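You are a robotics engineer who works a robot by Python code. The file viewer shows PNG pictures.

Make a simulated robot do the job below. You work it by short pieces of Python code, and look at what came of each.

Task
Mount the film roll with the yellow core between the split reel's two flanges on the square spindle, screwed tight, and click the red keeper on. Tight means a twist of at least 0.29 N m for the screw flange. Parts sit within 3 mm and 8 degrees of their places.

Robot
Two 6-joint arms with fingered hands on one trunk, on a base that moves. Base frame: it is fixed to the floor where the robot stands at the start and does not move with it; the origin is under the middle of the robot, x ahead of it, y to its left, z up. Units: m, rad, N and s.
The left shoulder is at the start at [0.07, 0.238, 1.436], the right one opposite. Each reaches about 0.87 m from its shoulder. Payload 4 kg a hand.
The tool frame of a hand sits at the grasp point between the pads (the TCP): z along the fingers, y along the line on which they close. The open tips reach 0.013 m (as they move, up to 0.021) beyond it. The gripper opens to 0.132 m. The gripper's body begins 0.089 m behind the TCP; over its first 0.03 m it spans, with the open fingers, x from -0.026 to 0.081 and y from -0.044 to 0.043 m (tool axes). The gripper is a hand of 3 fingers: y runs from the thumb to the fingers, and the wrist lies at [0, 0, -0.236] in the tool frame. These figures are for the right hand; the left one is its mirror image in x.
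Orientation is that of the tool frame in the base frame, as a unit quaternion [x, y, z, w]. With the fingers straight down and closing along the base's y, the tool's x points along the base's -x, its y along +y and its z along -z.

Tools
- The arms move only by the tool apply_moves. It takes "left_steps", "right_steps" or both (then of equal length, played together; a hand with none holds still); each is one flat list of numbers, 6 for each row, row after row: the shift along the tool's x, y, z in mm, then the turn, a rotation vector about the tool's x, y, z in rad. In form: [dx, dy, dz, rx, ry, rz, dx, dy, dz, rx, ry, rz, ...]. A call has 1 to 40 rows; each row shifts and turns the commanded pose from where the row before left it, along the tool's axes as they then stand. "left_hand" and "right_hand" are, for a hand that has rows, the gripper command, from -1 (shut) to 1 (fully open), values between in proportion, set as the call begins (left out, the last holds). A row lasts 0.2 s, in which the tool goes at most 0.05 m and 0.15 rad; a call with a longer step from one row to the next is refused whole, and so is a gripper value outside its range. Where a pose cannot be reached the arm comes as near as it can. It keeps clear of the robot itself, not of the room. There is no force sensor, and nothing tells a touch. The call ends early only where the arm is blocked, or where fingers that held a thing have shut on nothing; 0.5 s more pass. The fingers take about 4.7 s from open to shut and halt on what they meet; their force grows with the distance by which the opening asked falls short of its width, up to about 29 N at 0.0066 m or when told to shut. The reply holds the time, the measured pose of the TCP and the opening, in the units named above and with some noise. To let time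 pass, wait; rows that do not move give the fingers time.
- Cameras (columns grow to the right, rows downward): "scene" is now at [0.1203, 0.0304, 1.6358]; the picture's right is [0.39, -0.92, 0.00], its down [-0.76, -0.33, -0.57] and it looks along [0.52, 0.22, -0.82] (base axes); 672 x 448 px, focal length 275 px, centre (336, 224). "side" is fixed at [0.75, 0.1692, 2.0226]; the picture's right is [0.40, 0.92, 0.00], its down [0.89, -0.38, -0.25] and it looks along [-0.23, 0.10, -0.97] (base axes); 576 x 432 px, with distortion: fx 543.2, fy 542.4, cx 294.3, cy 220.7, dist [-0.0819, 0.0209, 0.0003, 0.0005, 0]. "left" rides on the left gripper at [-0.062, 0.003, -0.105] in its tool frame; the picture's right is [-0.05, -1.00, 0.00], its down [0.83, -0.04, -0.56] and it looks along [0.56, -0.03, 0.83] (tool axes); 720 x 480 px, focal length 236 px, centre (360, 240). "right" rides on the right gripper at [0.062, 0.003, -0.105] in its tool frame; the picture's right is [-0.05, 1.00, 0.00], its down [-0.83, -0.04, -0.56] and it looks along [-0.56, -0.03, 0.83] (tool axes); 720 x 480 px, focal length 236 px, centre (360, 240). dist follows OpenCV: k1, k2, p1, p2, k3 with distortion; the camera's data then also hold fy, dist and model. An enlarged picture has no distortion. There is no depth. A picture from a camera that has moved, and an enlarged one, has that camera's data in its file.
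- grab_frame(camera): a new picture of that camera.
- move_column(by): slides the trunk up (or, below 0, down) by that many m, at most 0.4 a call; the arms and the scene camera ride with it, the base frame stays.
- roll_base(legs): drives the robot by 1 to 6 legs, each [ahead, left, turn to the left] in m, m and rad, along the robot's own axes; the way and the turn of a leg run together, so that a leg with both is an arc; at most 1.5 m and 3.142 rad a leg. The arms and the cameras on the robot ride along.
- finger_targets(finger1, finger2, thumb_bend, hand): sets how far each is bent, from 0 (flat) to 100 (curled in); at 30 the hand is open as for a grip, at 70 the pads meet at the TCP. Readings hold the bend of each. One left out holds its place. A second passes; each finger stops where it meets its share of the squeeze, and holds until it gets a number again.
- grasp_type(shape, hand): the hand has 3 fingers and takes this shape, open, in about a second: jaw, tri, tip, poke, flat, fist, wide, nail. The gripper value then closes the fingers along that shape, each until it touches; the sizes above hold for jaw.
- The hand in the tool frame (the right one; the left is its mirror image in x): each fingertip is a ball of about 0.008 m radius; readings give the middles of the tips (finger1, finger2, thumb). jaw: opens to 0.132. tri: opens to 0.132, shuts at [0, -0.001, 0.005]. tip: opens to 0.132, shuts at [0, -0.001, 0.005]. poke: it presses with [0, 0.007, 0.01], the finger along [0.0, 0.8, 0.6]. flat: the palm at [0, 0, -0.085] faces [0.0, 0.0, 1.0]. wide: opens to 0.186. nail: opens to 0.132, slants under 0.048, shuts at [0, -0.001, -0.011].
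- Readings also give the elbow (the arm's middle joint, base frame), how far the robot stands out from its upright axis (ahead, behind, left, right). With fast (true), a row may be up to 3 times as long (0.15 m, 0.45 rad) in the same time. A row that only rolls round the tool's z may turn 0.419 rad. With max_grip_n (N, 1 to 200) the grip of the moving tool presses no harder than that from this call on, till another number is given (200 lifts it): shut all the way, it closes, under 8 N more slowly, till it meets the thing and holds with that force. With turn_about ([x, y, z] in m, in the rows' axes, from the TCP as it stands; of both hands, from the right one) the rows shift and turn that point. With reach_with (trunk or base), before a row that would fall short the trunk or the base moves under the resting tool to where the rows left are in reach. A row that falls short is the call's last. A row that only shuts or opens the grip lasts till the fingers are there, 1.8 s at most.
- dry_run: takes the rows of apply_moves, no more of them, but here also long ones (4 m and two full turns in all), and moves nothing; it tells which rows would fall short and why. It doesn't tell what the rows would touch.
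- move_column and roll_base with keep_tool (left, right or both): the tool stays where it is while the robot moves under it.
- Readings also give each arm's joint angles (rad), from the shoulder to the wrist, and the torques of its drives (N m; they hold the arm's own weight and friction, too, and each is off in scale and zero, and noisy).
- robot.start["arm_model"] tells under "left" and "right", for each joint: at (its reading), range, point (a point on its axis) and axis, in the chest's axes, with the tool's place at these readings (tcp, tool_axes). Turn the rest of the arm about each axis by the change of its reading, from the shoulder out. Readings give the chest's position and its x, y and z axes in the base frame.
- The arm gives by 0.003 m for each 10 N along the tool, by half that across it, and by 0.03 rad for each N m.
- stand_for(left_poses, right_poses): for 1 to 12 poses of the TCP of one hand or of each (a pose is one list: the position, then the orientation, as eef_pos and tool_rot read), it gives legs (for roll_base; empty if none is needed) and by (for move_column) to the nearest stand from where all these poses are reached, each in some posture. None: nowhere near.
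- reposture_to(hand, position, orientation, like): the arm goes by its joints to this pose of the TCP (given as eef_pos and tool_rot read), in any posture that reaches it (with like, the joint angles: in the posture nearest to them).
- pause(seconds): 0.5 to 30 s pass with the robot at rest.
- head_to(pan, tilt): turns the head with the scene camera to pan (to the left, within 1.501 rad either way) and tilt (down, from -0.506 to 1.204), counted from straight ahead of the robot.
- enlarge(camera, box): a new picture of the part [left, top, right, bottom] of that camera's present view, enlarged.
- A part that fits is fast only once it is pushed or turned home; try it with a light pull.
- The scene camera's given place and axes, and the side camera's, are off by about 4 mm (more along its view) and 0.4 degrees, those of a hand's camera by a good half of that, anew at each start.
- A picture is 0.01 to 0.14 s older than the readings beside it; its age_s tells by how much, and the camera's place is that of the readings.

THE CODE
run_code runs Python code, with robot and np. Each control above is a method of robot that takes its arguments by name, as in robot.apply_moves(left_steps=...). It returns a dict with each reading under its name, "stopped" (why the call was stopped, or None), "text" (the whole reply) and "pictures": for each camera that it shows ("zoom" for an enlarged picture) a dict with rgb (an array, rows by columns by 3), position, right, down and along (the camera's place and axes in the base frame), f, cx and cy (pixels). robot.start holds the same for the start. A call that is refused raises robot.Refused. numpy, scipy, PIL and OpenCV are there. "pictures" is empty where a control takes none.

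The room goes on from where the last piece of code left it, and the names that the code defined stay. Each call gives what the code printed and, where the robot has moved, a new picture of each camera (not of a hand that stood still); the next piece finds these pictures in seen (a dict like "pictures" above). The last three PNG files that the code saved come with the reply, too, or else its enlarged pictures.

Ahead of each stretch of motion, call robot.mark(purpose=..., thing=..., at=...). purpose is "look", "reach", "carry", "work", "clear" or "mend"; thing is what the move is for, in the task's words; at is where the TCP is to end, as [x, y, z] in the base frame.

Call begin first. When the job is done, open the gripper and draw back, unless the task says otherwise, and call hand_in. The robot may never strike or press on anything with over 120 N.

Request:
begin()

```text
The code runs in /workdir/runs/start0.
clock: 0.0
left_eef_pos: [0.4073, 0.4696, 1.229]
left_tool_rot: [0.0, 1.0, -0.001, 0.0]
left_opening: 0.1319
left_shape: jaw
left_bend: [30.0, 30.0, 30.0]
left_fingertips: [[-0.012, 0.0742, 0.0052], [0.0117, 0.0738, 0.005], [-0.0005, -0.0747, 0.0039]]
left_joint angles: [0.197, 1.422, 0.0, 1.944, -1.637, 1.806, -1.189]
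left_joint torques: [7.44, 12.07, -0.18, -0.13, -0.1, 0.38, 0.03]
left_elbow: [0.1103, 0.5541, 1.396]
right_eef_pos: [0.5438, -0.2362, 1.0318]
right_tool_rot: [0.0, 1.0, -0.001, -0.001]
right_opening: 0.1319
right_shape: jaw
right_bend: [30.0, 30.0, 30.0]
right_fingertips: [[0.0123, 0.0738, 0.0051], [-0.0119, 0.0735, 0.0047], [0.0005, -0.0749, 0.0047]]
right_joint angles: [0.473, 0.0, 0.0, 1.527, 0.0, -2.0, -1.571]
right_joint torques: [13.9, 0.64, 0.2, 5.5, -0.11, 0.0, -0.01]
right_elbow: [0.244, -0.237, 1.1611]
trunk travel left (down, up): [-0.882, 0.058]
robot x, y, heading: [0.001, -0.0015, -0.001]
stands out: [0.583, 0.235, 0.624, 0.322]
chest position: [0.0041, 0.0022, 1.4362]
chest axes: [[1.0, 0.0, -0.0023], [0.0, 1.0, -0.0011], [0.0023, 0.0011, 1.0]]
head pan, tilt: [0.405, 0.965]
at 0 s; pictures: scene, right, left, side
```

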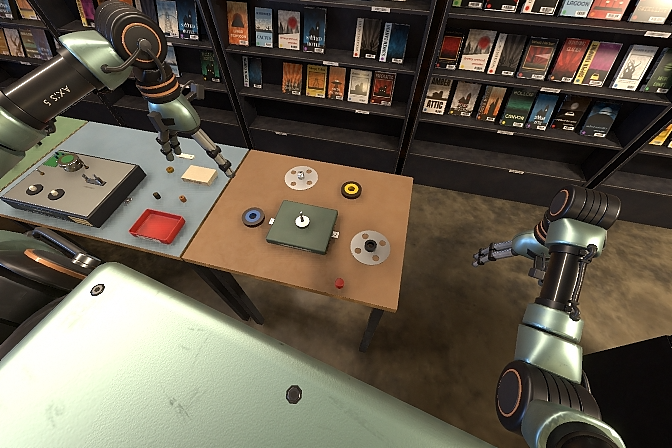

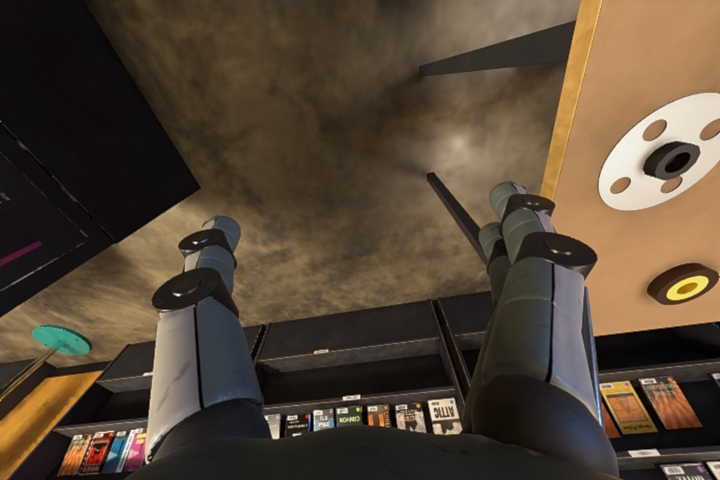

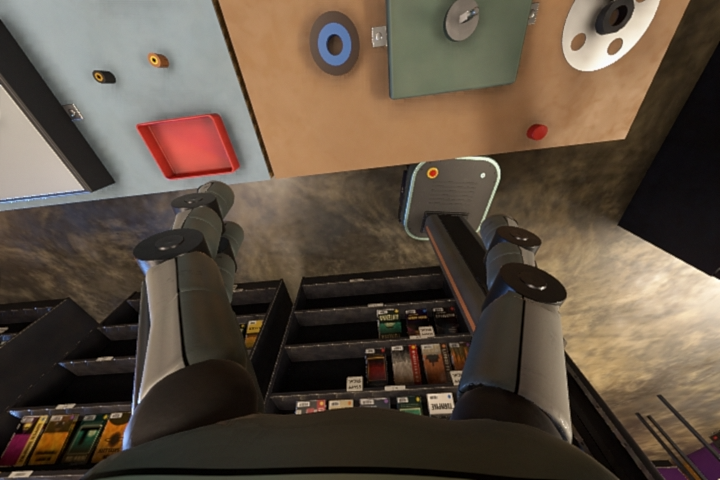

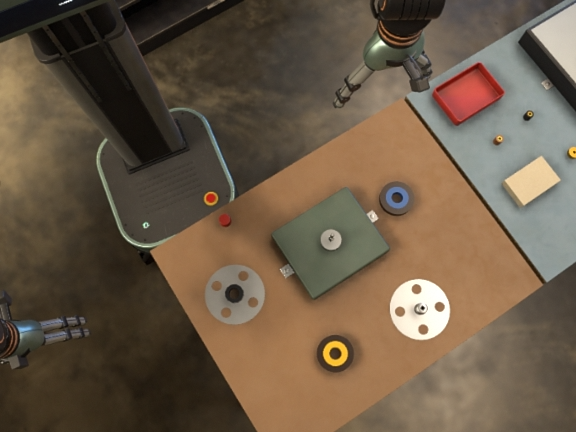

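```python
import json
from PIL import Image
print(robot.start.keys())
print(robot.start['arm_model'])
for k,p in robot.start['pictures'].items():
    print(k,{a:b for a,b in p.items() if a!='rgb'})
Z={}
def zoom(cam,box,name=None):
    r=robot.enlarge(camera=cam,box=box)
    p=r['pictures']['zoom']
    if name:
        Z[name]=p
        Image.fromarray(p['rgb']).save(name+'.png')
    return p
p=zoom('scene',[230,150,410,300],'s_all');print(p['rgb'].shape,{a:b for a,b in p.items() if a!='rgb'})
p=zoom('side',[190,160,470,380],'d_all');print(p['rgb'].shape,{a:b for a,b in p.items() if a!='rgb'})
```

```text
dict_keys(['stopped', 'text', 'clock', 'left_eef_pos', 'left_tool_rot', 'left_opening', 'left_shape', 'left_bend', 'left_fingertips', 'left_joint angles', 'left_joint torques', 'left_elbow', 'right_eef_pos', 'right_tool_rot', 'right_opening', 'right_shape', 'right_bend', 'right_fingertips', 'right_joint angles', 'right_joint torques', 'right_elbow', 'trunk travel left (down, up)', 'robot x, y, heading', 'stands out', 'chest position', 'chest axes', 'head pan, tilt', 'pictures', 'arm_model'])
{'left': {'at': [0.19775, 1.42244, 0.0, 1.94482, -1.63625, 1.80729, -1.18874], 'range': [[-1.15192, 2.96706], [-0.40143, 2.56563], [0.0, 0.0], [0.03491, 2.51327], [-2.86234, 2.86234], [-2.00713, 2.00713], [-3.00197, 3.00197]], 'point': [[0.0666, 0.1663, 0.0008], [0.0666, 0.2361, 0.0009], [0.0695, 0.3312, -0.013], [0.1054, 0.5531, -0.0393], [0.2079, 0.5442, -0.0171], [0.4013, 0.4666, 0.0338], [0.4015, 0.4667, -0.0212]], 'axis': [[0.0, -1.0, -0.0011], [0.9801, -0.0002, 0.1987], [0.0, 0.0, 0.0], [0.1965, -0.1467, -0.9695], [-0.9015, 0.3617, -0.2375], [0.3718, 0.9283, 0.0024], [-0.004, -0.0009, 1.0]], 'slides': [False, False, False, False, False, False, False], 'tcp': [0.4023, 0.4668,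 -0.2025], 'tool_axes': [[-1.0, -0.0011, -0.004], [-0.0011, 1.0, 0.0009], [0.004, 0.0009, -1.0]]}, 'right': {'at': [0.47333, 0.00052, 0.0, 1.52786, 0.00052, -1.9998, -1.57062], 'range': [[-1.15192, 2.96706], [-0.40143, 2.56563], [0.0, 0.0], [0.03491, 2.51327], [-2.86234, 2.86234], [-2.00713, 2.00713], [-3.00197, 3.00197]], 'point': [[0.0666, -0.1695, 0.0004], [0.0666, -0.2393, 0.0003], [0.1107, -0.2392, -0.0852], [0.24, -0.2391, -0.2709], [0.3442, -0.2391, -0.2558], [0.5389, -0.2392, -0.1658], [0.5392, -0.2392, -0.2208]], 'axis': [[0.0, -1.0, -0.0011], [-0.889, 0.0005, -0.4579], [0.0, 0.0, 0.0], [-0.0002, -1.0, -0.0007], [0.9078, -0.0005, 0.4194], [0.0, -1.0, -0.0011], [0.0038, 0.0011, -1.0]], 'slides': [False, False, False, False, False, False, False], 'tcp': [0.5398, -0.239, -0.4021], 'tool_axes': [[-1.0, 0.0002, -0.0038], [0.0002, 1.0, 0.0011], [0.0038, 0.0011, -1.0]]}}
scene {'position': array([0.1203, 0.0304, 1.6358]), 'right': array([ 3.947e-01, -9.188e-01,  1.000e-04]), 'down': array([-0.7571, -0.3253, -0.5665]), 'along': array([ 0.5206,  0.2235, -0.824 ]), 'f': 275.0, 'cx': 336.0, 'cy': 224.0, 'age_s': 0.016}
right {'position': array([ 0.4827, -0.2326,  1.1354]), 'right': array([ 0.0503,  0.9987, -0.001 ]), 'down': array([ 0.8318, -0.0413,  0.5536]), 'along': array([ 0.5529, -0.0287, -0.8328]), 'f': 235.6, 'cx': 360.0, 'cy': 240.0, 'age_s': 0.036}
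left {'position': array([0.4695, 0.4739, 1.3339]), 'right': array([ 5.060e-02, -9.987e-01, -4.000e-04]), 'down': array([-0.8305, -0.0423,  0.5554]), 'along': array([-0.5548, -0.0278, -0.8315]), 'f': 235.6, 'cx': 360.0, 'cy': 240.0, 'age_s': 0.031}
side {'position': array([0.75  , 0.1692, 2.0226]), 'right': array([0.3971, 0.9178, 0.    ]), 'down': array([ 0.8891, -0.3847, -0.2481]), 'along': array([-0.2277,  0.0985, -0.9687]), 'f': 543.2, 'cx': 294.3, 'cy': 220.7, 'fy': 542.4, 'dist': array([-0.0819,  0.0209,  0.0003,  0.0005,  0.    ]), 'model': 'radial', 'age_s': 0.035}
(448, 672, 3) {'position': array([0.1203, 0.0304, 1.6358]), 'right': array([ 3.947e-01, -9.188e-01,  1.000e-04]), 'down': array([-0.7571, -0.3253, -0.5665]), 'along': array([ 0.5206,  0.2235, -0.824 ]), 'f': 821.4, 'cx': 383.8, 'cy': 221.0, 'age_s': 0.016}
(435, 576, 3) {'position': array([0.75  , 0.1692, 2.0226]), 'right': array([0.3971, 0.9178, 0.    ]), 'down': array([ 0.8891, -0.3847, -0.2481]), 'along': array([-0.2277,  0.0985, -0.9687]), 'f': 1058.6, 'cx': 216.9, 'cy': 119.6, 'age_s': 0.035}
at 0 s; pictures: s_all.png, d_all.png
```

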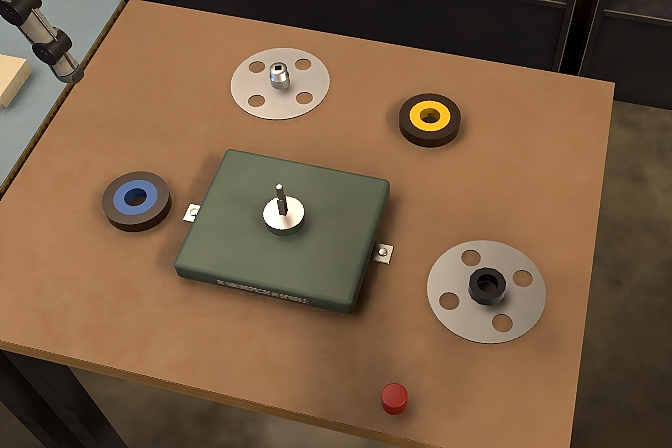

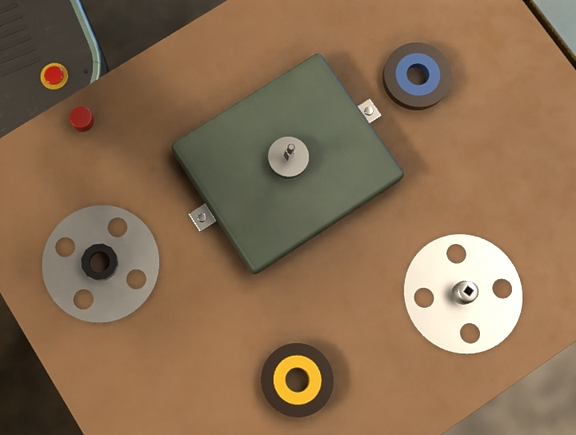

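```python
def zc(cam,c,w,name):
    W,H={'scene':(672,448),'side':(576,432)}.get(cam,(720,480))
    h=w*H/W
    return zoom(cam,[c[0]-w/2,c[1]-h/2,c[0]+w/2,c[1]+h/2],name)
def mont(names,out,cols=2):
    ims=[Z[n]['rgb'] for n in names]
    h=max(i.shape[0] for i in ims);w=max(i.shape[1] for i in ims)
    rows=(len(ims)+cols-1)//cols
    M=np.zeros((rows*h,cols*w,3),np.uint8)
    for k,i in enumerate(ims):
        M[(k//cols)*h:(k//cols)*h+i.shape[0],(k%cols)*w:(k%cols)*w+i.shape[1]]=i
    Image.fromarray(M).save(out+'.png')
import os
def zoom(cam,box,name=None,save=False):
    r=robot.enlarge(camera=cam,box=box)
    p=r['pictures']['zoom']
    if name:
        Z[name]=p
        if save: Image.fromarray(p['rgb']).save(name+'.png')
    return p
for n,c in dict(s_hub=(301,177),s_sp=(302,217),s_nut=(370,247),s_roll=(351,190),s_keep=(339,283)).items():
    p=zc('scene',c,60,n);print(n,p['rgb'].shape,p['f'],p['cx'],p['cy'])
for n,c in dict(d_hub=(420,309),d_sp=(331,239),d_nut=(235,294),d_roll=(335,353),d_keep=(225,219)).items():
    p=zc('side',c,84,n);print(n,p['rgb'].shape,p['f'],p['cx'],p['cy'])
mont(['s_hub','s_sp','s_nut','s_roll'],'m1');mont(['d_hub','d_sp','d_nut','d_roll'],'m2');mont(['s_keep','d_keep'],'m3')
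```

```text
s_hub (448, 672, 3) 3080.1 728.0 750.4
s_sp (448, 672, 3) 3080.1 716.8 302.4
s_nut (448, 672, 3) 3080.1 -44.8 -33.6
s_roll (448, 672, 3) 3080.1 168.0 604.8
s_keep (448, 672, 3) 3080.1 302.4 -436.8
d_hub (435, 576, 3) 3653.5 -564.7 -382.3
d_sp (435, 576, 3) 3720.0 36.0 91.7
d_nut (435, 576, 3) 3701.3 694.1 -284.6
d_roll (435, 576, 3) 3677.0 10.1 -685.1
d_keep (435, 576, 3) 3705.0 762.1 229.4
at 0 s; pictures: m1.png, m2.png, m3.png
```

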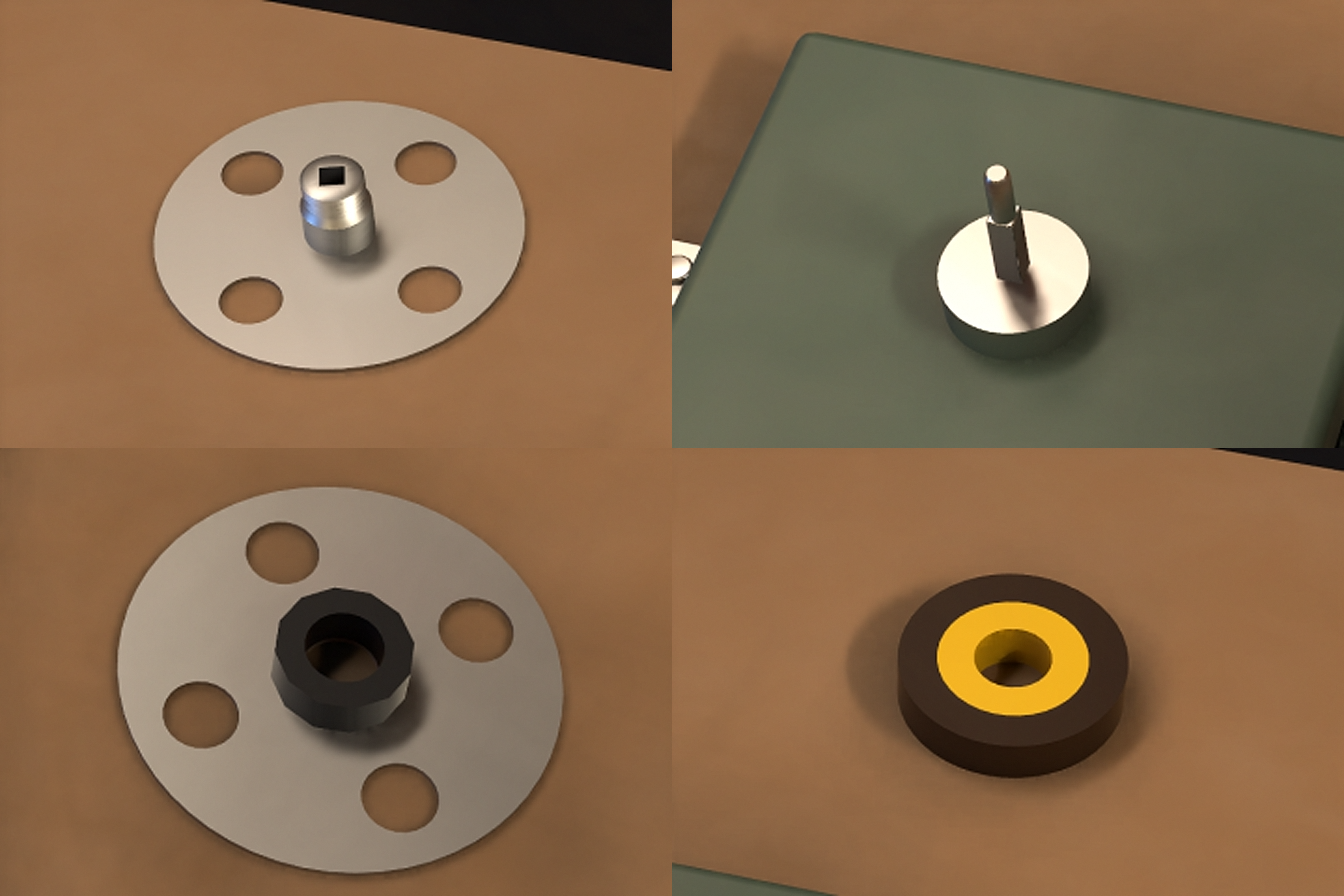

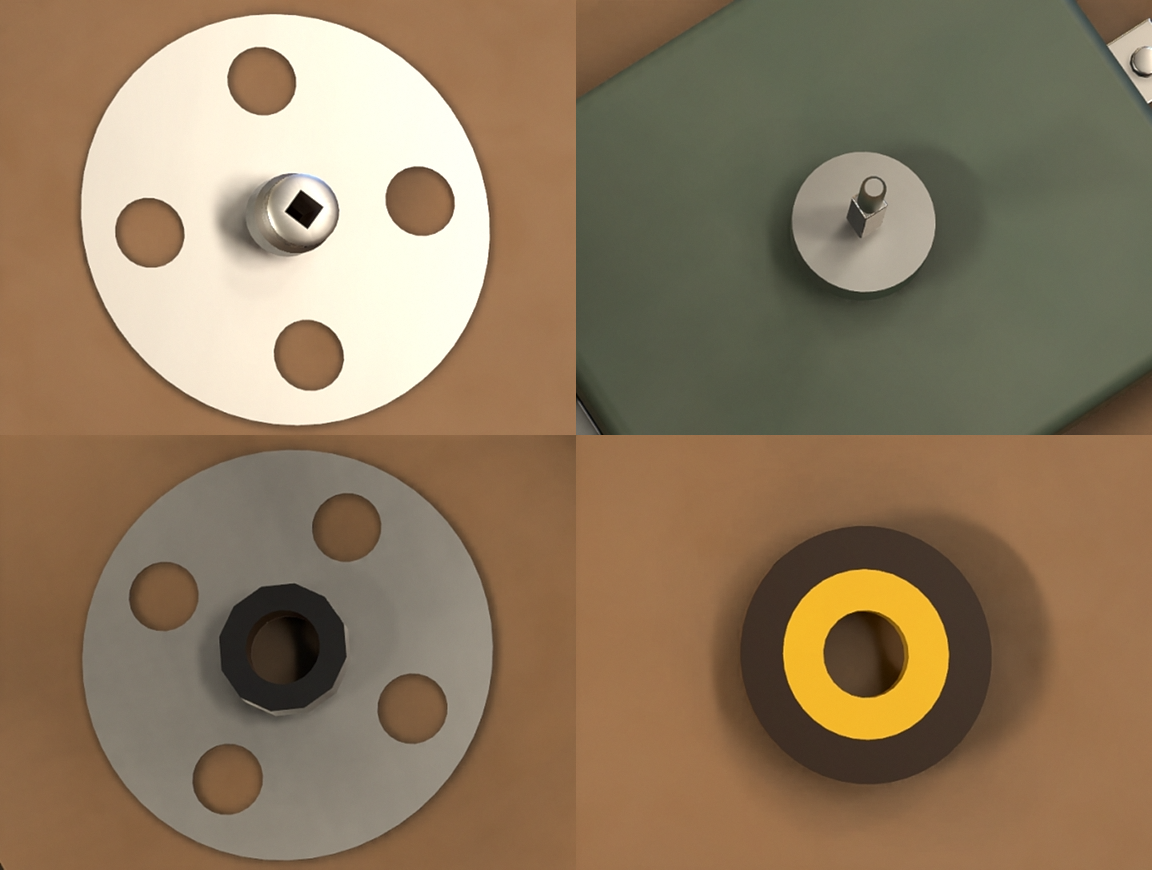

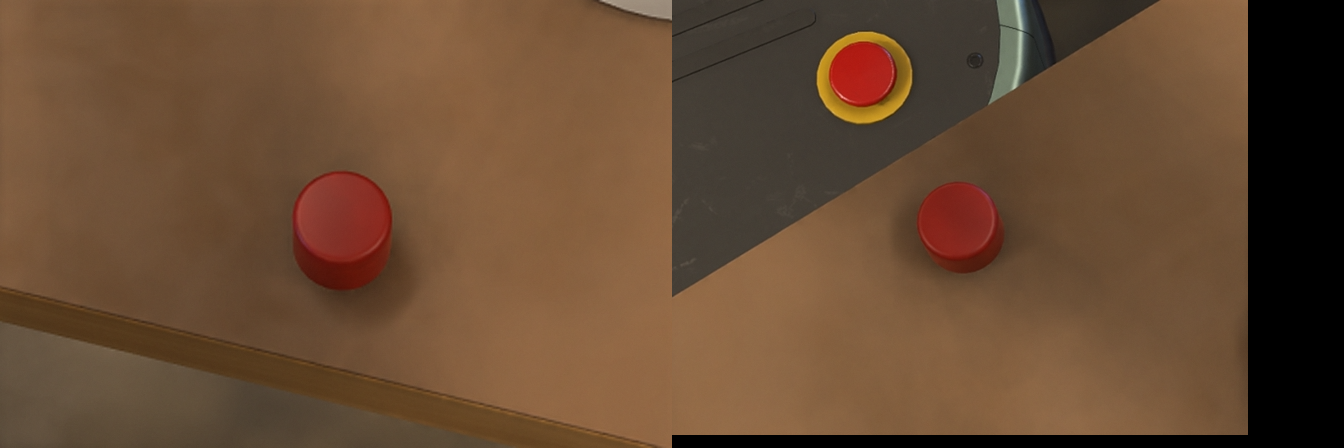

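```python
import cv2
from scipy.spatial.transform import Rotation as Rot
from scipy.optimize import least_squares
np.set_printoptions(precision=4,suppress=True,linewidth=160)
def ray(p,uv):
    d=p['right']*(uv[0]-p['cx'])/p['f']+p['down']*(uv[1]-p['cy'])/p.get('fy',p['f'])+p['along']
    return np.array(p['position']),d/np.linalg.norm(d)
def onz(p,uv,z):
    o,d=ray(p,uv);return o+d*(z-o[2])/d[2]
def tri(*obs):
    A=np.zeros((3,3));b=np.zeros(3);rs=[]
    for p,uv in obs:
        o,d=ray(p,uv);M=np.eye(3)-np.outer(d,d);A+=M;b+=M@o;rs.append((o,M))
    x=np.linalg.solve(A,b)
    return x,[round(float(np.linalg.norm(M@(x-o))),4) for o,M in rs]
def proj(p,X):
    X=np.asarray(X,float)-p['position']
    z=X@p['along']
    return np.stack([p['cx']+p['f']*(X@p['right'])/z,p['cy']+p.get('fy',p['f'])*(X@p['down'])/z],-1)
print('hub top',tri((Z['s_hub'],(331.5,176)),(Z['d_hub'],(303,209.5))))
print('sp top',tri((Z['s_sp'],(996-672,173)),(Z['d_sp'],(874-576,186))))
print('sp disc',tri((Z['s_sp'],(1013-672,271)),(Z['d_sp'],(864-576,222))))
print('nut top',tri((Z['s_nut'],(344,644-448)),(Z['d_nut'],(283,647-435))))
print('nut fl',tri((Z['s_nut'],(340,672-448)),(Z['d_nut'],(287,653-435))))
print('hub fl',tri((Z['s_hub'],(339,229)),(Z['d_hub'],(285,217))))
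print('roll top',tri((Z['s_roll'],(1013-672,657-448)),(Z['d_roll'],(866-576,654-435))))
print('keep top',tri((Z['s_keep'],(342,216)),(Z['d_keep'],(957-672,220))))
for n,cam,c,w in [('l_sp','left',(464,25),75),('l_keep','left',(537,131),60),('l_nut','left',(612,40),120),('r_nut','right',(660,155),120),('r_roll','right',(675,284),90)]:
    zc(cam,c,w,n)
mont(['l_sp','l_keep','l_nut','r_nut'],'m1');mont(['r_roll'],'m2',1)
```

```text
hub top (array([0.7626, 0.4553, 0.8803]), [0.0017, 0.0017])
sp top (array([0.5543, 0.3379, 0.9437]), [0.0011, 0.0011])
sp disc (array([0.5547, 0.3381, 0.8953]), [0.0009, 0.0009])
nut top (array([0.5747, 0.1049, 0.8697]), [0.0009, 0.0009])
nut fl (array([0.5746, 0.1045, 0.8541]), [0.001, 0.001])
hub fl (array([0.7627, 0.4556, 0.8545]), [0.0017, 0.0017])
roll top (array([0.7741, 0.2504, 0.8681]), [0.0016, 0.0016])
keep top (array([0.4159, 0.1465, 0.8714]), [0.0005, 0.0005])
at 0 s; pictures: m1.png, m2.png
```

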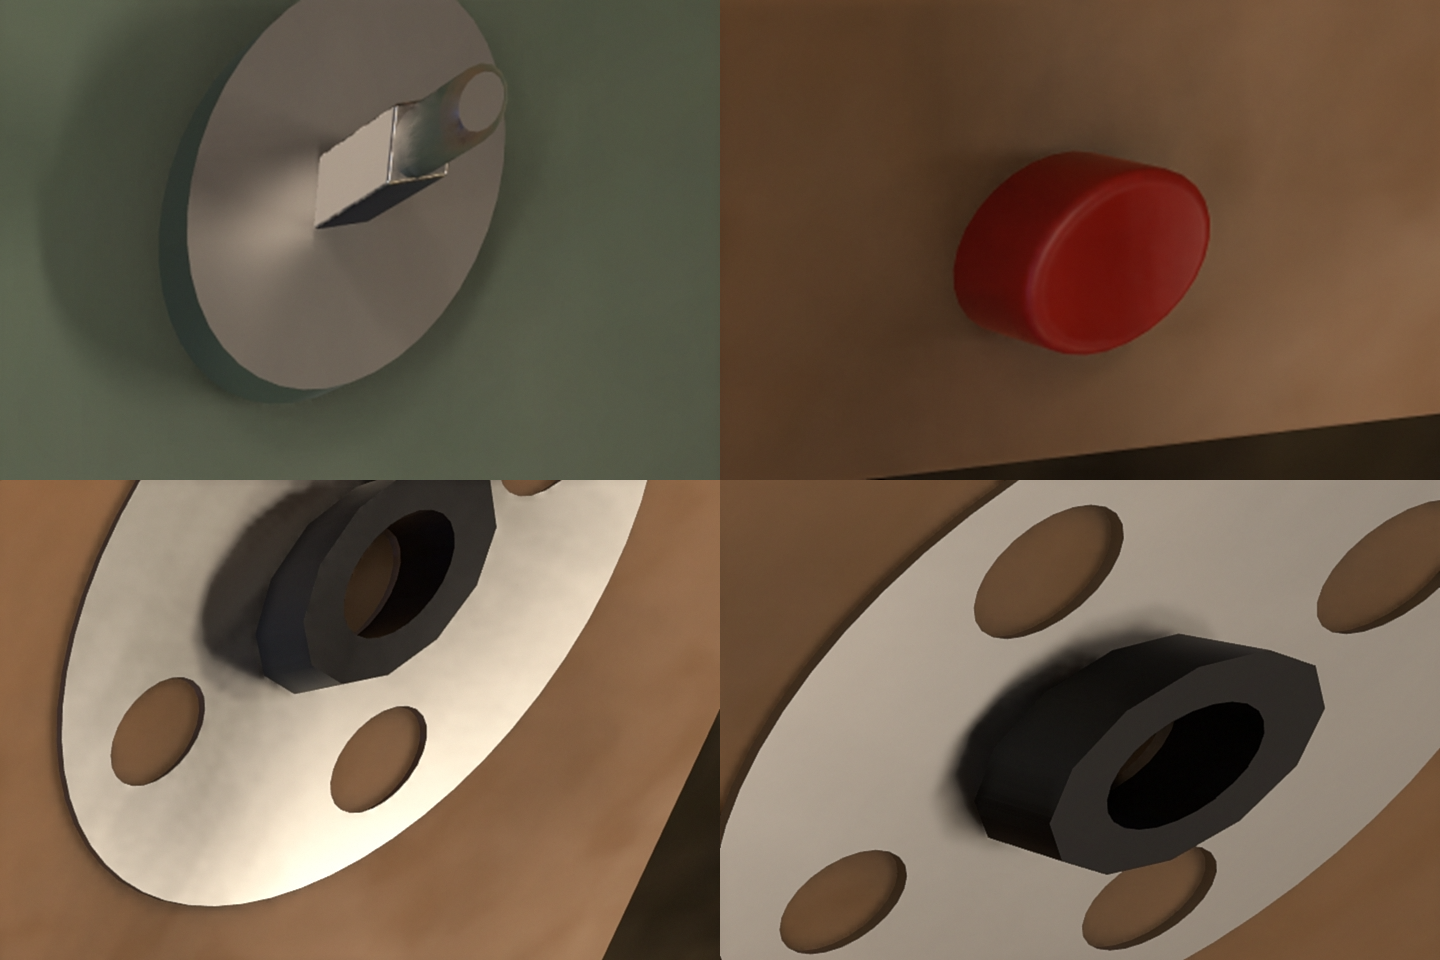

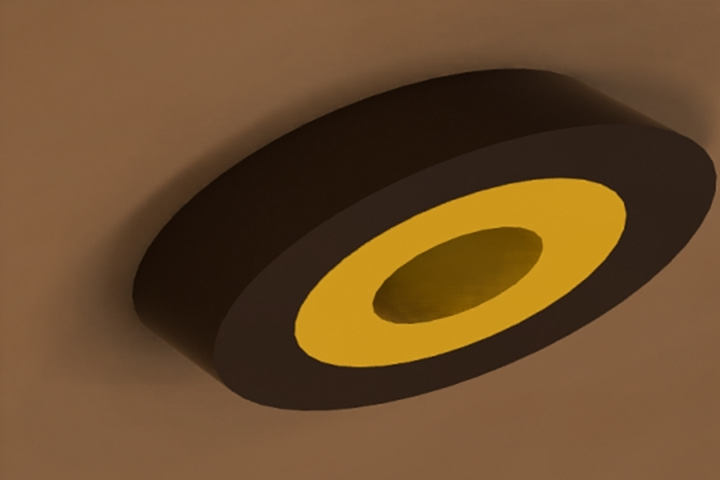

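```python
from scipy.ndimage import map_coordinates, gaussian_filter
def circ(c,r,n=90,a0=0,a1=2*np.pi,R=None):
    a=np.linspace(a0,a1,n,endpoint=False)
    P=np.stack([r*np.cos(a),r*np.sin(a),0*a],1)
    if R is not None: P=P@R.T
    return P+np.asarray(c)
def edges(p,c,r,w=6,n=120,thr=3,a0=0,a1=2*np.pi,R=None):
    im=gaussian_filter(p['rgb'].astype(float),(1,1,0))
    U=proj(p,circ(c,r,n,a0,a1,R));T=proj(p,circ(c,r,n,a0+1e-3,a1+1e-3,R))-U
    N=np.stack([T[:,1],-T[:,0]],1);N/=np.linalg.norm(N,axis=1)[:,None]
    s=np.arange(-w,w+.01,.25);out=[]
    H,W=im.shape[:2]
    for u,nn in zip(U,N):
        q=u+s[:,None]*nn
        if q.min()<2 or q[:,0].max()>W-3 or q[:,1].max()>H-3: continue
        v=np.stack([map_coordinates(im[...,k],[q[:,1]-.5,q[:,0]-.5],order=1) for k in range(3)],1)
        g=np.linalg.norm(v[4:]-v[:-4],axis=1)
        i=g.argmax()
        if g[i]<thr or i==0 or i==len(g)-1: continue
        out.append(q[i+2])
    return np.array(out).reshape(-1,2)
def backz(p,U,z):
    U=np.atleast_2d(U)
    D=np.outer((U[:,0]-p['cx'])/p['f'],p['right'])+np.outer((U[:,1]-p['cy'])/p.get('fy',p['f']),p['down'])+p['along']
    o=p['position'];return o+D*((z-o[2])/D[:,2])[:,None]
def fitc(p,c,r,ws=(12,5,3),fixr=False,**k):
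    c=np.array(c,float)
    for w in ws:
        U=edges(p,c,r,w,**k);P=backz(p,U,c[2])[:,:2]
        if fixr:
            s=least_squares(lambda x:np.linalg.norm(P-x[:2],axis=1)-r,[c[0],c[1]],loss='cauchy',f_scale=.0003)
        else:
            s=least_squares(lambda x:np.linalg.norm(P-x[:2],axis=1)-x[2],[c[0],c[1],r],loss='cauchy',f_scale=.0003);r=s.x[2]
        c[:2]=s.x[:2]
    ok=abs(s.fun)<.0005
    return c,r,U[ok],float(np.std(s.fun[ok]))
def draw(p,curves=(),pts=(),name='o',S=1):
    im=cv2.resize(p['rgb'],None,fx=S,fy=S,interpolation=cv2.INTER_CUBIC).copy()
    for C in curves:
        U=proj(p,C)*S-.5
        cv2.polylines(im,[np.round(U*16).astype(np.int32)],True,(0,255,0),1,cv2.LINE_AA,4)
    for U in pts:
        for u in U: cv2.circle(im,(int(u[0]*S),int(u[1]*S)),1,(255,0,255),-1)
    Z[name]=dict(p,rgb=im);return im
zc('right',(660,152),180,'r_nutw');zc('left',(612,50),150,'l_nutw');zc('left',(334,45),120,'l_blue');zc('scene',(253,217),60,'s_blue');zc('side',(396,198),84,'d_blue')
init={
 'hubfl':(0.8545,.065,{'s_hub':(339,229),'d_hub':(285,217)}),
 'nutfl':(0.8545,.065,{'s_nut':(340,224),'d_nut':(287,218),'r_nutw':None,'l_nutw':None}),
 'disc':(0.8953,.022,{'s_sp':(341,271),'d_sp':(288,222),'l_sp':(348,175)}),
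 'yel':(0.868,.025,{'s_roll':(341,209),'d_roll':(290,219),'r_roll':(458,274)}),
 'blue':(0.868,.025,{'s_blue':None,'d_blue':None,'l_blue':None}),
}
cen={'nutfl':[0.5746,0.1045,0.8545],'blue':onz(Z['d_all'],(418,74),.868)}
OBS={}
names=[]
for k,(z,r,d) in init.items():
    for n,uv in d.items():
        c=onz(Z[n],uv,z) if uv else cen[k]
        c,rr,U,sd=fitc(Z[n],c,r,ws=(25,12,5,3) if uv is None else (12,5,3))
        print(k,n,c,round(rr,5),len(U),round(sd,5));OBS[k,n]=U
        draw(Z[n],[circ(c,rr)],[U],'o_'+n);names.append('o_'+n)
mont(['o_r_nutw','o_l_nutw','o_l_sp','o_s_blue','o_l_blue','o_d_blue'],'m1')
```

```text
Traceback (most recent call last):
  File "code4", line 46, in <module>
    zc('right',(660,152),180,'r_nutw');zc('left',(612,50),150,'l_nutw');zc('left',(334,45),120,'l_blue');zc('scene',(253,217),60,'s_blue');zc('side',(396,198),84,'d_blue')
    ~~^^^^^^^^^^^^^^^^^^^^^^^^^^^^^^^^
  File "code2", line 5, in zc
    return zoom(cam,[c[0]-w/2,c[1]-h/2,c[0]+w/2,c[1]+h/2],name)
  File "code2", line 16, in zoom
    r=robot.enlarge(camera=cam,box=box)
Refused: 750.0 is not a number from 0 to 720
at 0 s; pictures: none, as the robot has not moved
```

```python
def zc(cam,c,w,name):
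    W,H={'scene':(672,448),'side':(576,432)}.get(cam,(720,480))
    h=w*H/W
    x=float(np.clip(c[0],w/2,W-w/2));y=float(np.clip(c[1],h/2,H-h/2))
    return zoom(cam,[x-w/2,y-h/2,x+w/2,y+h/2],name)
zc('right',(660,152),180,'r_nutw');zc('left',(612,50),150,'l_nutw');zc('left',(334,45),120,'l_blue');zc('scene',(253,217),60,'s_blue');zc('side',(396,198),84,'d_blue')
init={
 'hubfl':(0.8545,.065,{'s_hub':(339,229),'d_hub':(285,217)}),
 'nutfl':(0.8545,.065,{'s_nut':(340,224),'d_nut':(287,218),'r_nutw':None,'l_nutw':None}),
 'disc':(0.8953,.022,{'s_sp':(341,271),'d_sp':(288,222),'l_sp':(348,175)}),
 'yel':(0.868,.025,{'s_roll':(341,209),'d_roll':(290,219),'r_roll':(458,274)}),
 'blue':(0.868,.025,{'s_blue':None,'d_blue':None,'l_blue':None}),
}
cen={'nutfl':[0.5746,0.1045,0.8545],'blue':onz(Z['d_all'],(418,74),.868)}
OBS={}
names=[]
for k,(z,r,d) in init.items():
    for n,uv in d.items():
        c=onz(Z[n],uv,z) if uv else cen[k]
        c,rr,U,sd=fitc(Z[n],c,r,ws=(25,12,5,3) if uv is None else (12,5,3))
        print(k,n,c,round(rr,5),len(U),round(sd,5));OBS[k,n]=U
        draw(Z[n],[circ(c,rr)],[U],'o_'+n);names.append('o_'+n)
mont(['o_r_nutw','o_l_nutw','o_l_sp','o_s_blue','o_l_blue','o_d_blue'],'m1')
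```

```text
hubfl s_hub [0.7624 0.4532 0.8545] 0.06417 120 0.00015
hubfl d_hub [0.7621 0.4572 0.8545] 0.06452 120 9e-05
nutfl s_nut [0.5744 0.1036 0.8545] 0.06447 120 0.00011
nutfl d_nut [0.5743 0.1058 0.8545] 0.06446 120 8e-05
nutfl r_nutw [0.5741 0.1166 0.8545] 0.06584 88 8e-05
nutfl l_nutw [0.5688 0.1033 0.8545] 0.06453 71 0.00013
disc s_sp [0.5549 0.337  0.8953] 0.02218 114 8e-05
disc d_sp [0.5542 0.339  0.8953] 0.02221 120 6e-05
disc l_sp [0.5487 0.3368 0.8953] 0.02216 98 4e-05
yel s_roll [0.7741 0.2486 0.868 ] 0.02514 120 0.00011
yel d_roll [0.7737 0.2519 0.868 ] 0.02524 120 7e-05
yel r_roll [0.7775 0.2684 0.868 ] 0.02586 120 7e-05
blue s_blue [0.5227 0.516  0.868 ] 0.02514 120 9e-05
blue d_blue [0.5206 0.5179 0.868 ] 0.02521 120 7e-05
blue l_blue [0.5153 0.5153 0.868 ] 0.02527 120 5e-05
at 0 s; pictures: m1.png
```

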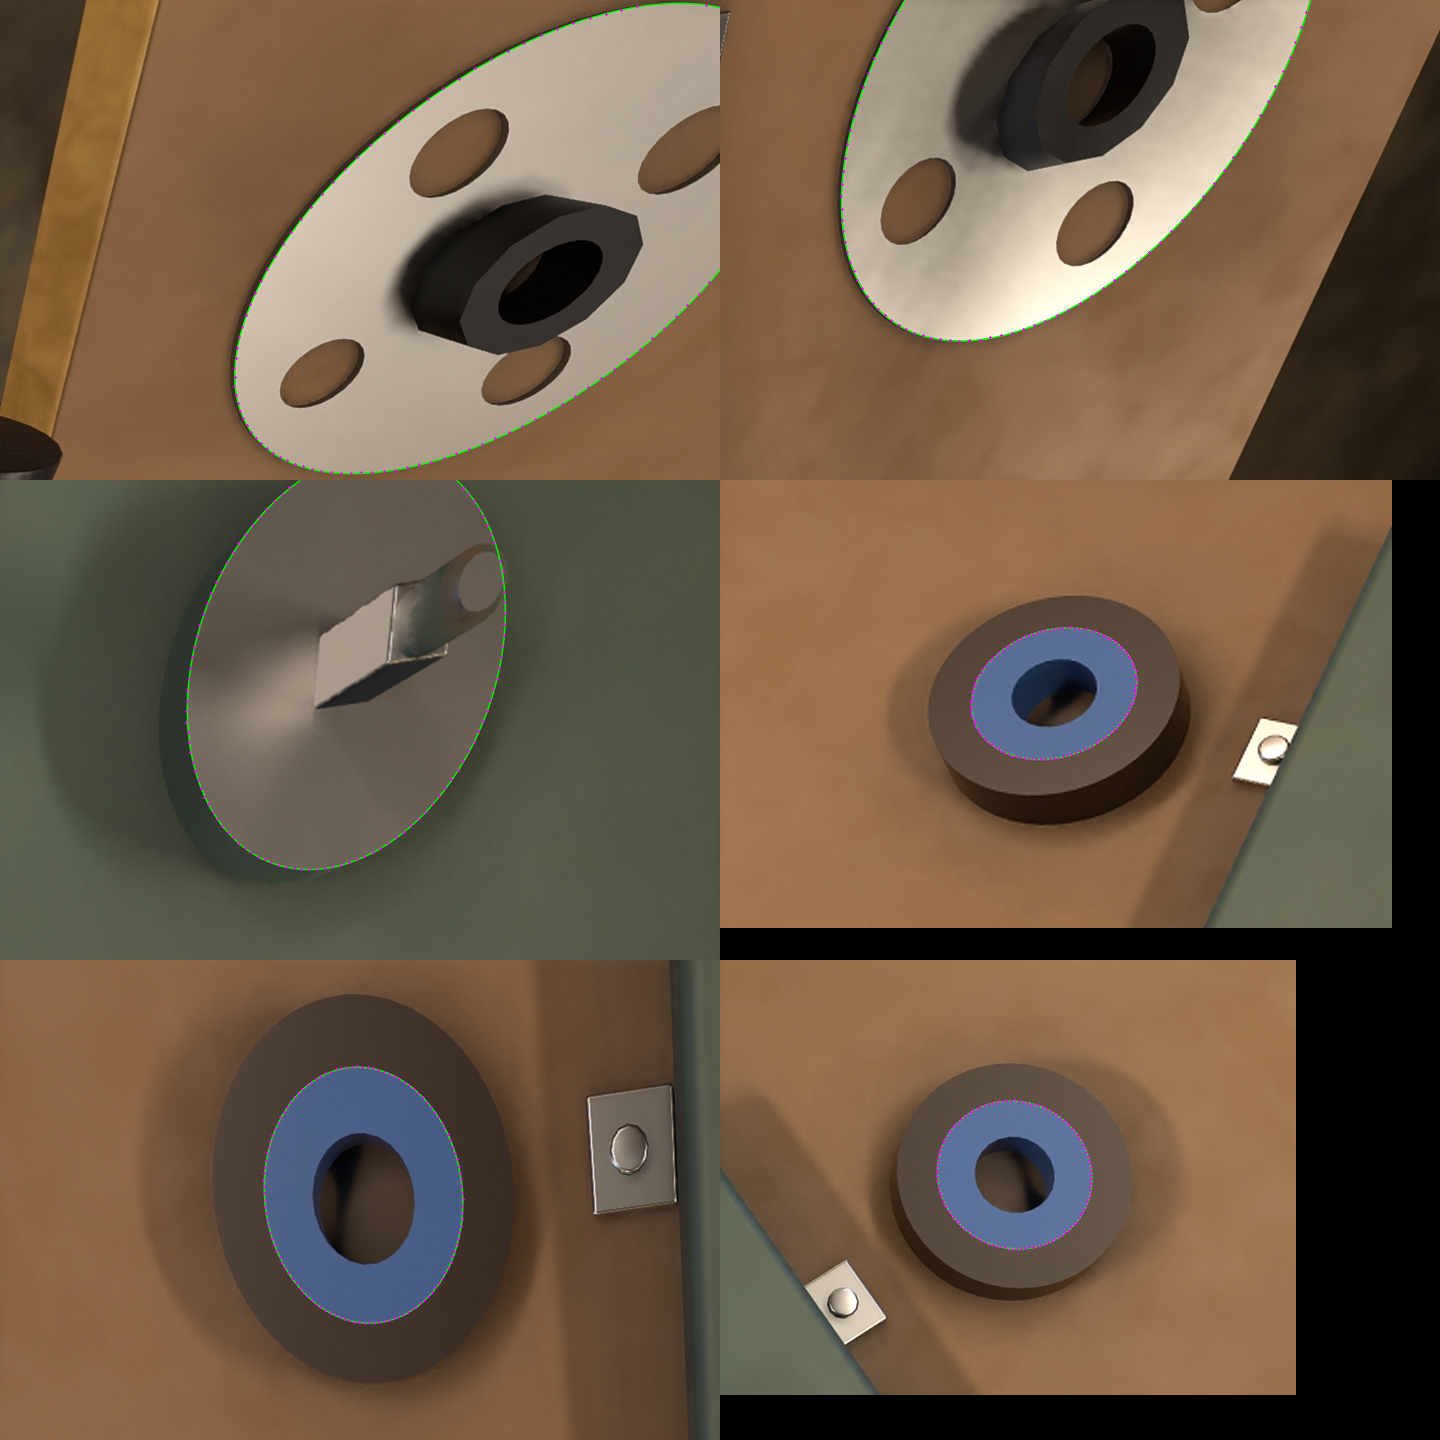

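```python
def corr(p,d):
    R=Rot.from_rotvec(d[3:]).as_matrix()
    B=np.stack([p['right'],p['down'],p['along']],1);u,_,vt=np.linalg.svd(B);B=u@vt
    B2=B@R
    return dict(p,position=p['position']+B@d[:3],right=B2[:,0],down=B2[:,1],along=B2[:,2])
cams='sdlr';objs=list(init)
sig={'s':[.003,.003,.006]+[.005]*3,'d':[.003,.003,.006]+[.005]*3,'l':[.002,.002,.003]+[.003]*3,'r':[.002,.002,.003]+[.003]*3}
def unpack(x):
    D={c:x[6*i:6*i+6] for i,c in enumerate(cams)};y=x[24:]
    O={'hubfl':([y[0],y[1],y[10]],y[13]),'nutfl':([y[2],y[3],y[10]],y[13]),'disc':([y[4],y[5],y[11]],y[14]),'yel':([y[6],y[7],y[12]],y[15]),'blue':([y[8],y[9],y[12]],y[15])}
    return D,O
def res(x):
    D,O=unpack(x);r=[]
    for (k,n),U in OBS.items():
        c,rr=O[k];P=backz(corr(Z[n],D[n[0]]),U,c[2])
        r.append((np.linalg.norm(P[:,:2]-c[:2],axis=1)-rr)/.0006)
    for c in cams:r.append(D[c]/sig[c])
    return np.concatenate(r)
x0=np.r_[np.zeros(24),.762,.455,.574,.105,.554,.338,.774,.251,.52,.516,.86,.9,.875,.064,.022,.025]
s=least_squares(res,x0,x_scale=1e-3);D,O=unpack(s.x)
print(D);print({k:(np.array(v[0]),round(v[1],5)) for k,v in O.items()});print(np.sqrt(np.diag(np.linalg.inv(s.jac.T@s.jac)))[24:], np.std(s.fun))
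C=lambda n:corr(Z[n],D[n[0]])
print('hub top',tri((C('s_hub'),(331.5,176)),(C('d_hub'),(303,209.5))))
print('sp top',tri((C('s_sp'),(996-672,173)),(C('d_sp'),(874-576,186)),(C('l_sp'),(481,101))))
print('nut top',tri((C('s_nut'),(344,644-448)),(C('d_nut'),(283,647-435))))
print('keep top',tri((C('s_keep'),(342,216)),(C('d_keep'),(957-672,220)),(C('l_keep'),(1119-720,260))))
# spindle square: base corners seen in left camera
zd=O['disc'][0][2]
a=onz(C('l_sp'),(321,154),zd);b=onz(C('l_sp'),(315,228),zd);print(a,b,np.linalg.norm(a-b),np.degrees(np.arctan2(*(a-b)[1::-1])))
zc('left',(466,17),36,'l_sp2');zc('side',(332,237),24,'d_sp2');zc('scene',(302,216),24,'s_sp2');zc('side',(422,308),24,'d_hub2');zc('scene',(301,175),24,'s_hub2')
mont(['l_sp2','d_sp2','s_sp2'],'m1');mont(['d_hub2','s_hub2'],'m2')
```

```text
{'s': array([ 0.0016,  0.0031,  0.0014,  0.0065, -0.0048, -0.0048]), 'd': array([ 0.0011, -0.0008,  0.0028,  0.0014, -0.0019, -0.0011]), 'l': array([-0.0002, -0.0004, -0.0038,  0.0037,  0.0015, -0.0008]), 'r': array([ 0.0003, -0.0003, -0.0003, -0.0003, -0.0031,  0.0031])}
{'hubfl': (array([0.7584, 0.4552, 0.862 ]), np.float64(0.06395)), 'nutfl': (array([0.5727, 0.1066, 0.862 ]), np.float64(0.06395)), 'disc': (array([0.5523, 0.3379, 0.9019]), np.float64(0.02203)), 'yel': (array([0.7702, 0.2517, 0.876 ]), np.float64(0.025)), 'blue': (array([0.519 , 0.5149, 0.876 ]), np.float64(0.025))}
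[0.0019 0.0018 0.0015 0.0013 0.0015 0.0014 0.0018 0.0014 0.0016 0.0018 0.0023 0.0022 0.0022 0.0002 0.0001 0.0001] 0.15342078886853674
hub top (array([0.7583, 0.4551, 0.8882]), [0.0002, 0.0002])
sp top (array([0.5523, 0.338 , 0.9492]), [0.0001, 0.0002, 0.0002])
nut top (array([0.5729, 0.1068, 0.8773]), [0.0001, 0.0001])
keep top (array([0.4155, 0.1473, 0.8784]), [0.0002, 0.0003, 0.0004])
[0.5558 0.3423 0.9019] [0.548  0.341  0.9019] 0.007874238560685975 10.06442718465134
at 0 s; pictures: m1.png, m2.png
```

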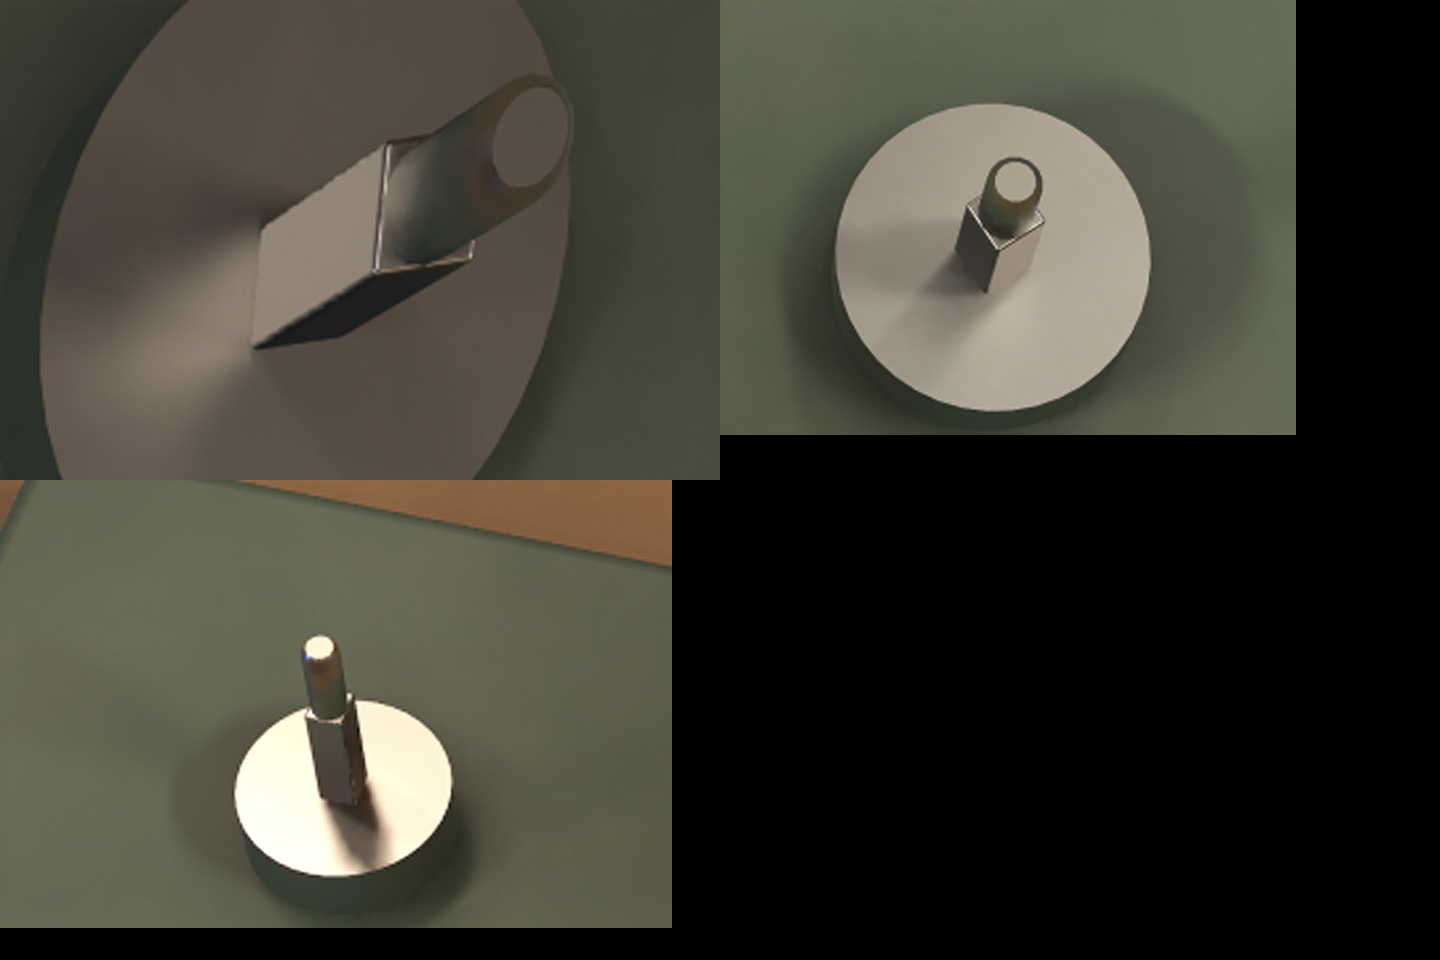

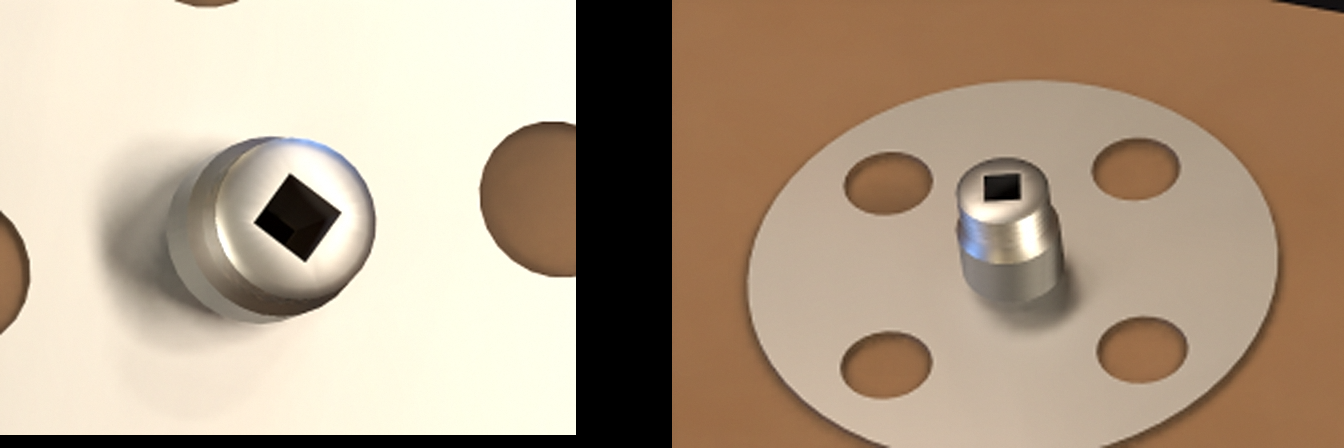

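```python
ang=lambda v:np.degrees(np.arctan2(v[1],v[0]))
P=backz(C('d_hub2'),np.array([(290.5,173),(342,212.5),(305.5,262.5),(254,222.5)]),.8882)
print('hole',P.mean(0),[(round(np.linalg.norm(P[i]-P[i-1]),4),round(ang(P[i]-P[i-1])%90,1)) for i in range(4)])
hs=[]
for uv in [(262,81),(420,201),(309,355),(150,232)]:
    c,r,U,sd=fitc(C('d_hub'),onz(C('d_hub'),uv,.862),.0108);hs.append(c);print(c,r,ang(c-O['hubfl'][0])%90,np.linalg.norm(c-O['hubfl'][0]))
def zat(p,uv,xy):
    o,d=ray(p,uv);t=((np.array(xy)-o[:2])@d[:2])/(d[:2]@d[:2]);return o+t*d
q=zat(C('l_sp2'),(376,272),(0.548,0.341));print('sq top',q)
P=backz(C('l_sp2'),np.array([(387,143),(376,272),(472,258)]),q[2]);print([(round(np.linalg.norm(P[i]-P[i-1]),4),round(ang(P[i]-P[i-1])%90,1)) for i in (1,2)])
P=backz(C('d_sp2'),np.array([(966-720,207),(998-720,249),(1045-720,220)]),q[2]);print([(round(np.linalg.norm(P[i]-P[i-1]),4),round(ang(P[i]-P[i-1])%90,1)) for i in (1,2)])
P=backz(C('d_all'),np.array([(172,146),(318,53),(404,176),(255,273)]),.89);print('block',P,[(round(np.linalg.norm(P[i]-P[i-1]),4),round(ang(P[i]-P[i-1])%90,1)) for i in range(4)])
sc=corr(robot.start['pictures']['scene'],D['s'])
P=backz(sc,np.array([(397,308),(181,257),(413,177),(250,150)]),.86);print('table',P,ang(P[1]-P[0]))
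print('legs',backz(sc,np.array([(362,351),(261,323)]),0))
H=np.array([.7583,.4551,0]);ez=np.array([0,0,1.])
draw(C('s_hub2'),[circ(H+ez*.862,.0123),circ(H+ez*.877,.0123),circ(H+ez*.888,.011)],name='o1',S=2)
Ye=np.array([.7702,.2517,0])
print(fitc(C('r_roll'),Ye+ez*.876,.0128)[:2],fitc(C('d_roll'),Ye+ez*.876,.038)[:2])
draw(C('r_roll'),[circ(Ye+ez*.86,.038),circ(Ye+ez*.876,.038)],name='o2')
Nu=np.array([.5727,.1066,0])
print(fitc(C('r_nut'),Nu+ez*.8775,.0115)[:2])
draw(C('r_nut'),[circ(Nu+ez*.862,.02),circ(Nu+ez*.8775,.02),circ(Nu+ez*.8775,.0115),circ(Nu+ez*.86,.064)],name='o3')
Ke=np.array([.4155,.1473,0])
draw(C('l_keep'),[circ(Ke+ez*.86,.012),circ(Ke+ez*.8784,.012)],name='o4')
Sp=np.array([.5523,.3379,0])
draw(C('l_sp2'),[circ(Sp+ez*.9492,.0028),circ(Sp+ez*.946,.0039)],name='o5')
mont(['o1'],'m1',1);mont(['o2','o3','o4','o5'],'m2')
```

```text
hole [0.7585 0.4552 0.8882] [(np.float64(0.0086), np.float64(28.0)), (np.float64(0.0086), np.float64(28.1)), (np.float64(0.0087), np.float64(28.1)), (np.float64(0.0087), np.float64(27.8))]
[0.7173 0.4676 0.862 ] 0.010838104191661384 73.26309696330162 0.04290771239076007
[0.7708 0.4964 0.862 ] 0.010832988250624908 73.19878288967598 0.042995365814022045
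[0.7995 0.4429 0.862 ] 0.010841336612483795 73.25558538934243 0.04294692827656353
[0.746  0.4141 0.862 ] 0.010847359035937816 73.29064040293021 0.04299246292669901
sq top [0.5481 0.341  0.9299]
[(np.float64(0.0076), np.float64(10.7)), (np.float64(0.0075), np.float64(9.3))]
[(np.float64(0.0073), np.float64(12.7)), (np.float64(0.0077), np.float64(8.7))]
block [[0.4889 0.2273 0.89  ]
 [0.4551 0.4188 0.89  ]
 [0.6197 0.446  0.89  ]
 [0.6516 0.2549 0.89  ]] [(np.float64(0.165), np.float64(9.6)), (np.float64(0.1944), np.float64(10.0)), (np.float64(0.1668), np.float64(9.4)), (np.float64(0.1938), np.float64(9.5))]
table [[ 0.4166 -0.0288  0.86  ]
 [ 0.2998  0.6433  0.86  ]
 [ 0.9365  0.0599  0.86  ]
 [ 0.8161  0.7301  0.86  ]] 99.86215501683091
legs [[0.4419 0.0159 0.    ]
 [0.3479 0.604  0.    ]]
(array([0.7702, 0.2517, 0.876 ]), np.float64(0.012832851719505784)) (array([0.7702, 0.2517, 0.876 ]), np.float64(0.037930624054904646))
(array([0.5722, 0.1047, 0.8775]), np.float64(0.01125926601004566))
at 0 s; pictures: m1.png, m2.png
```

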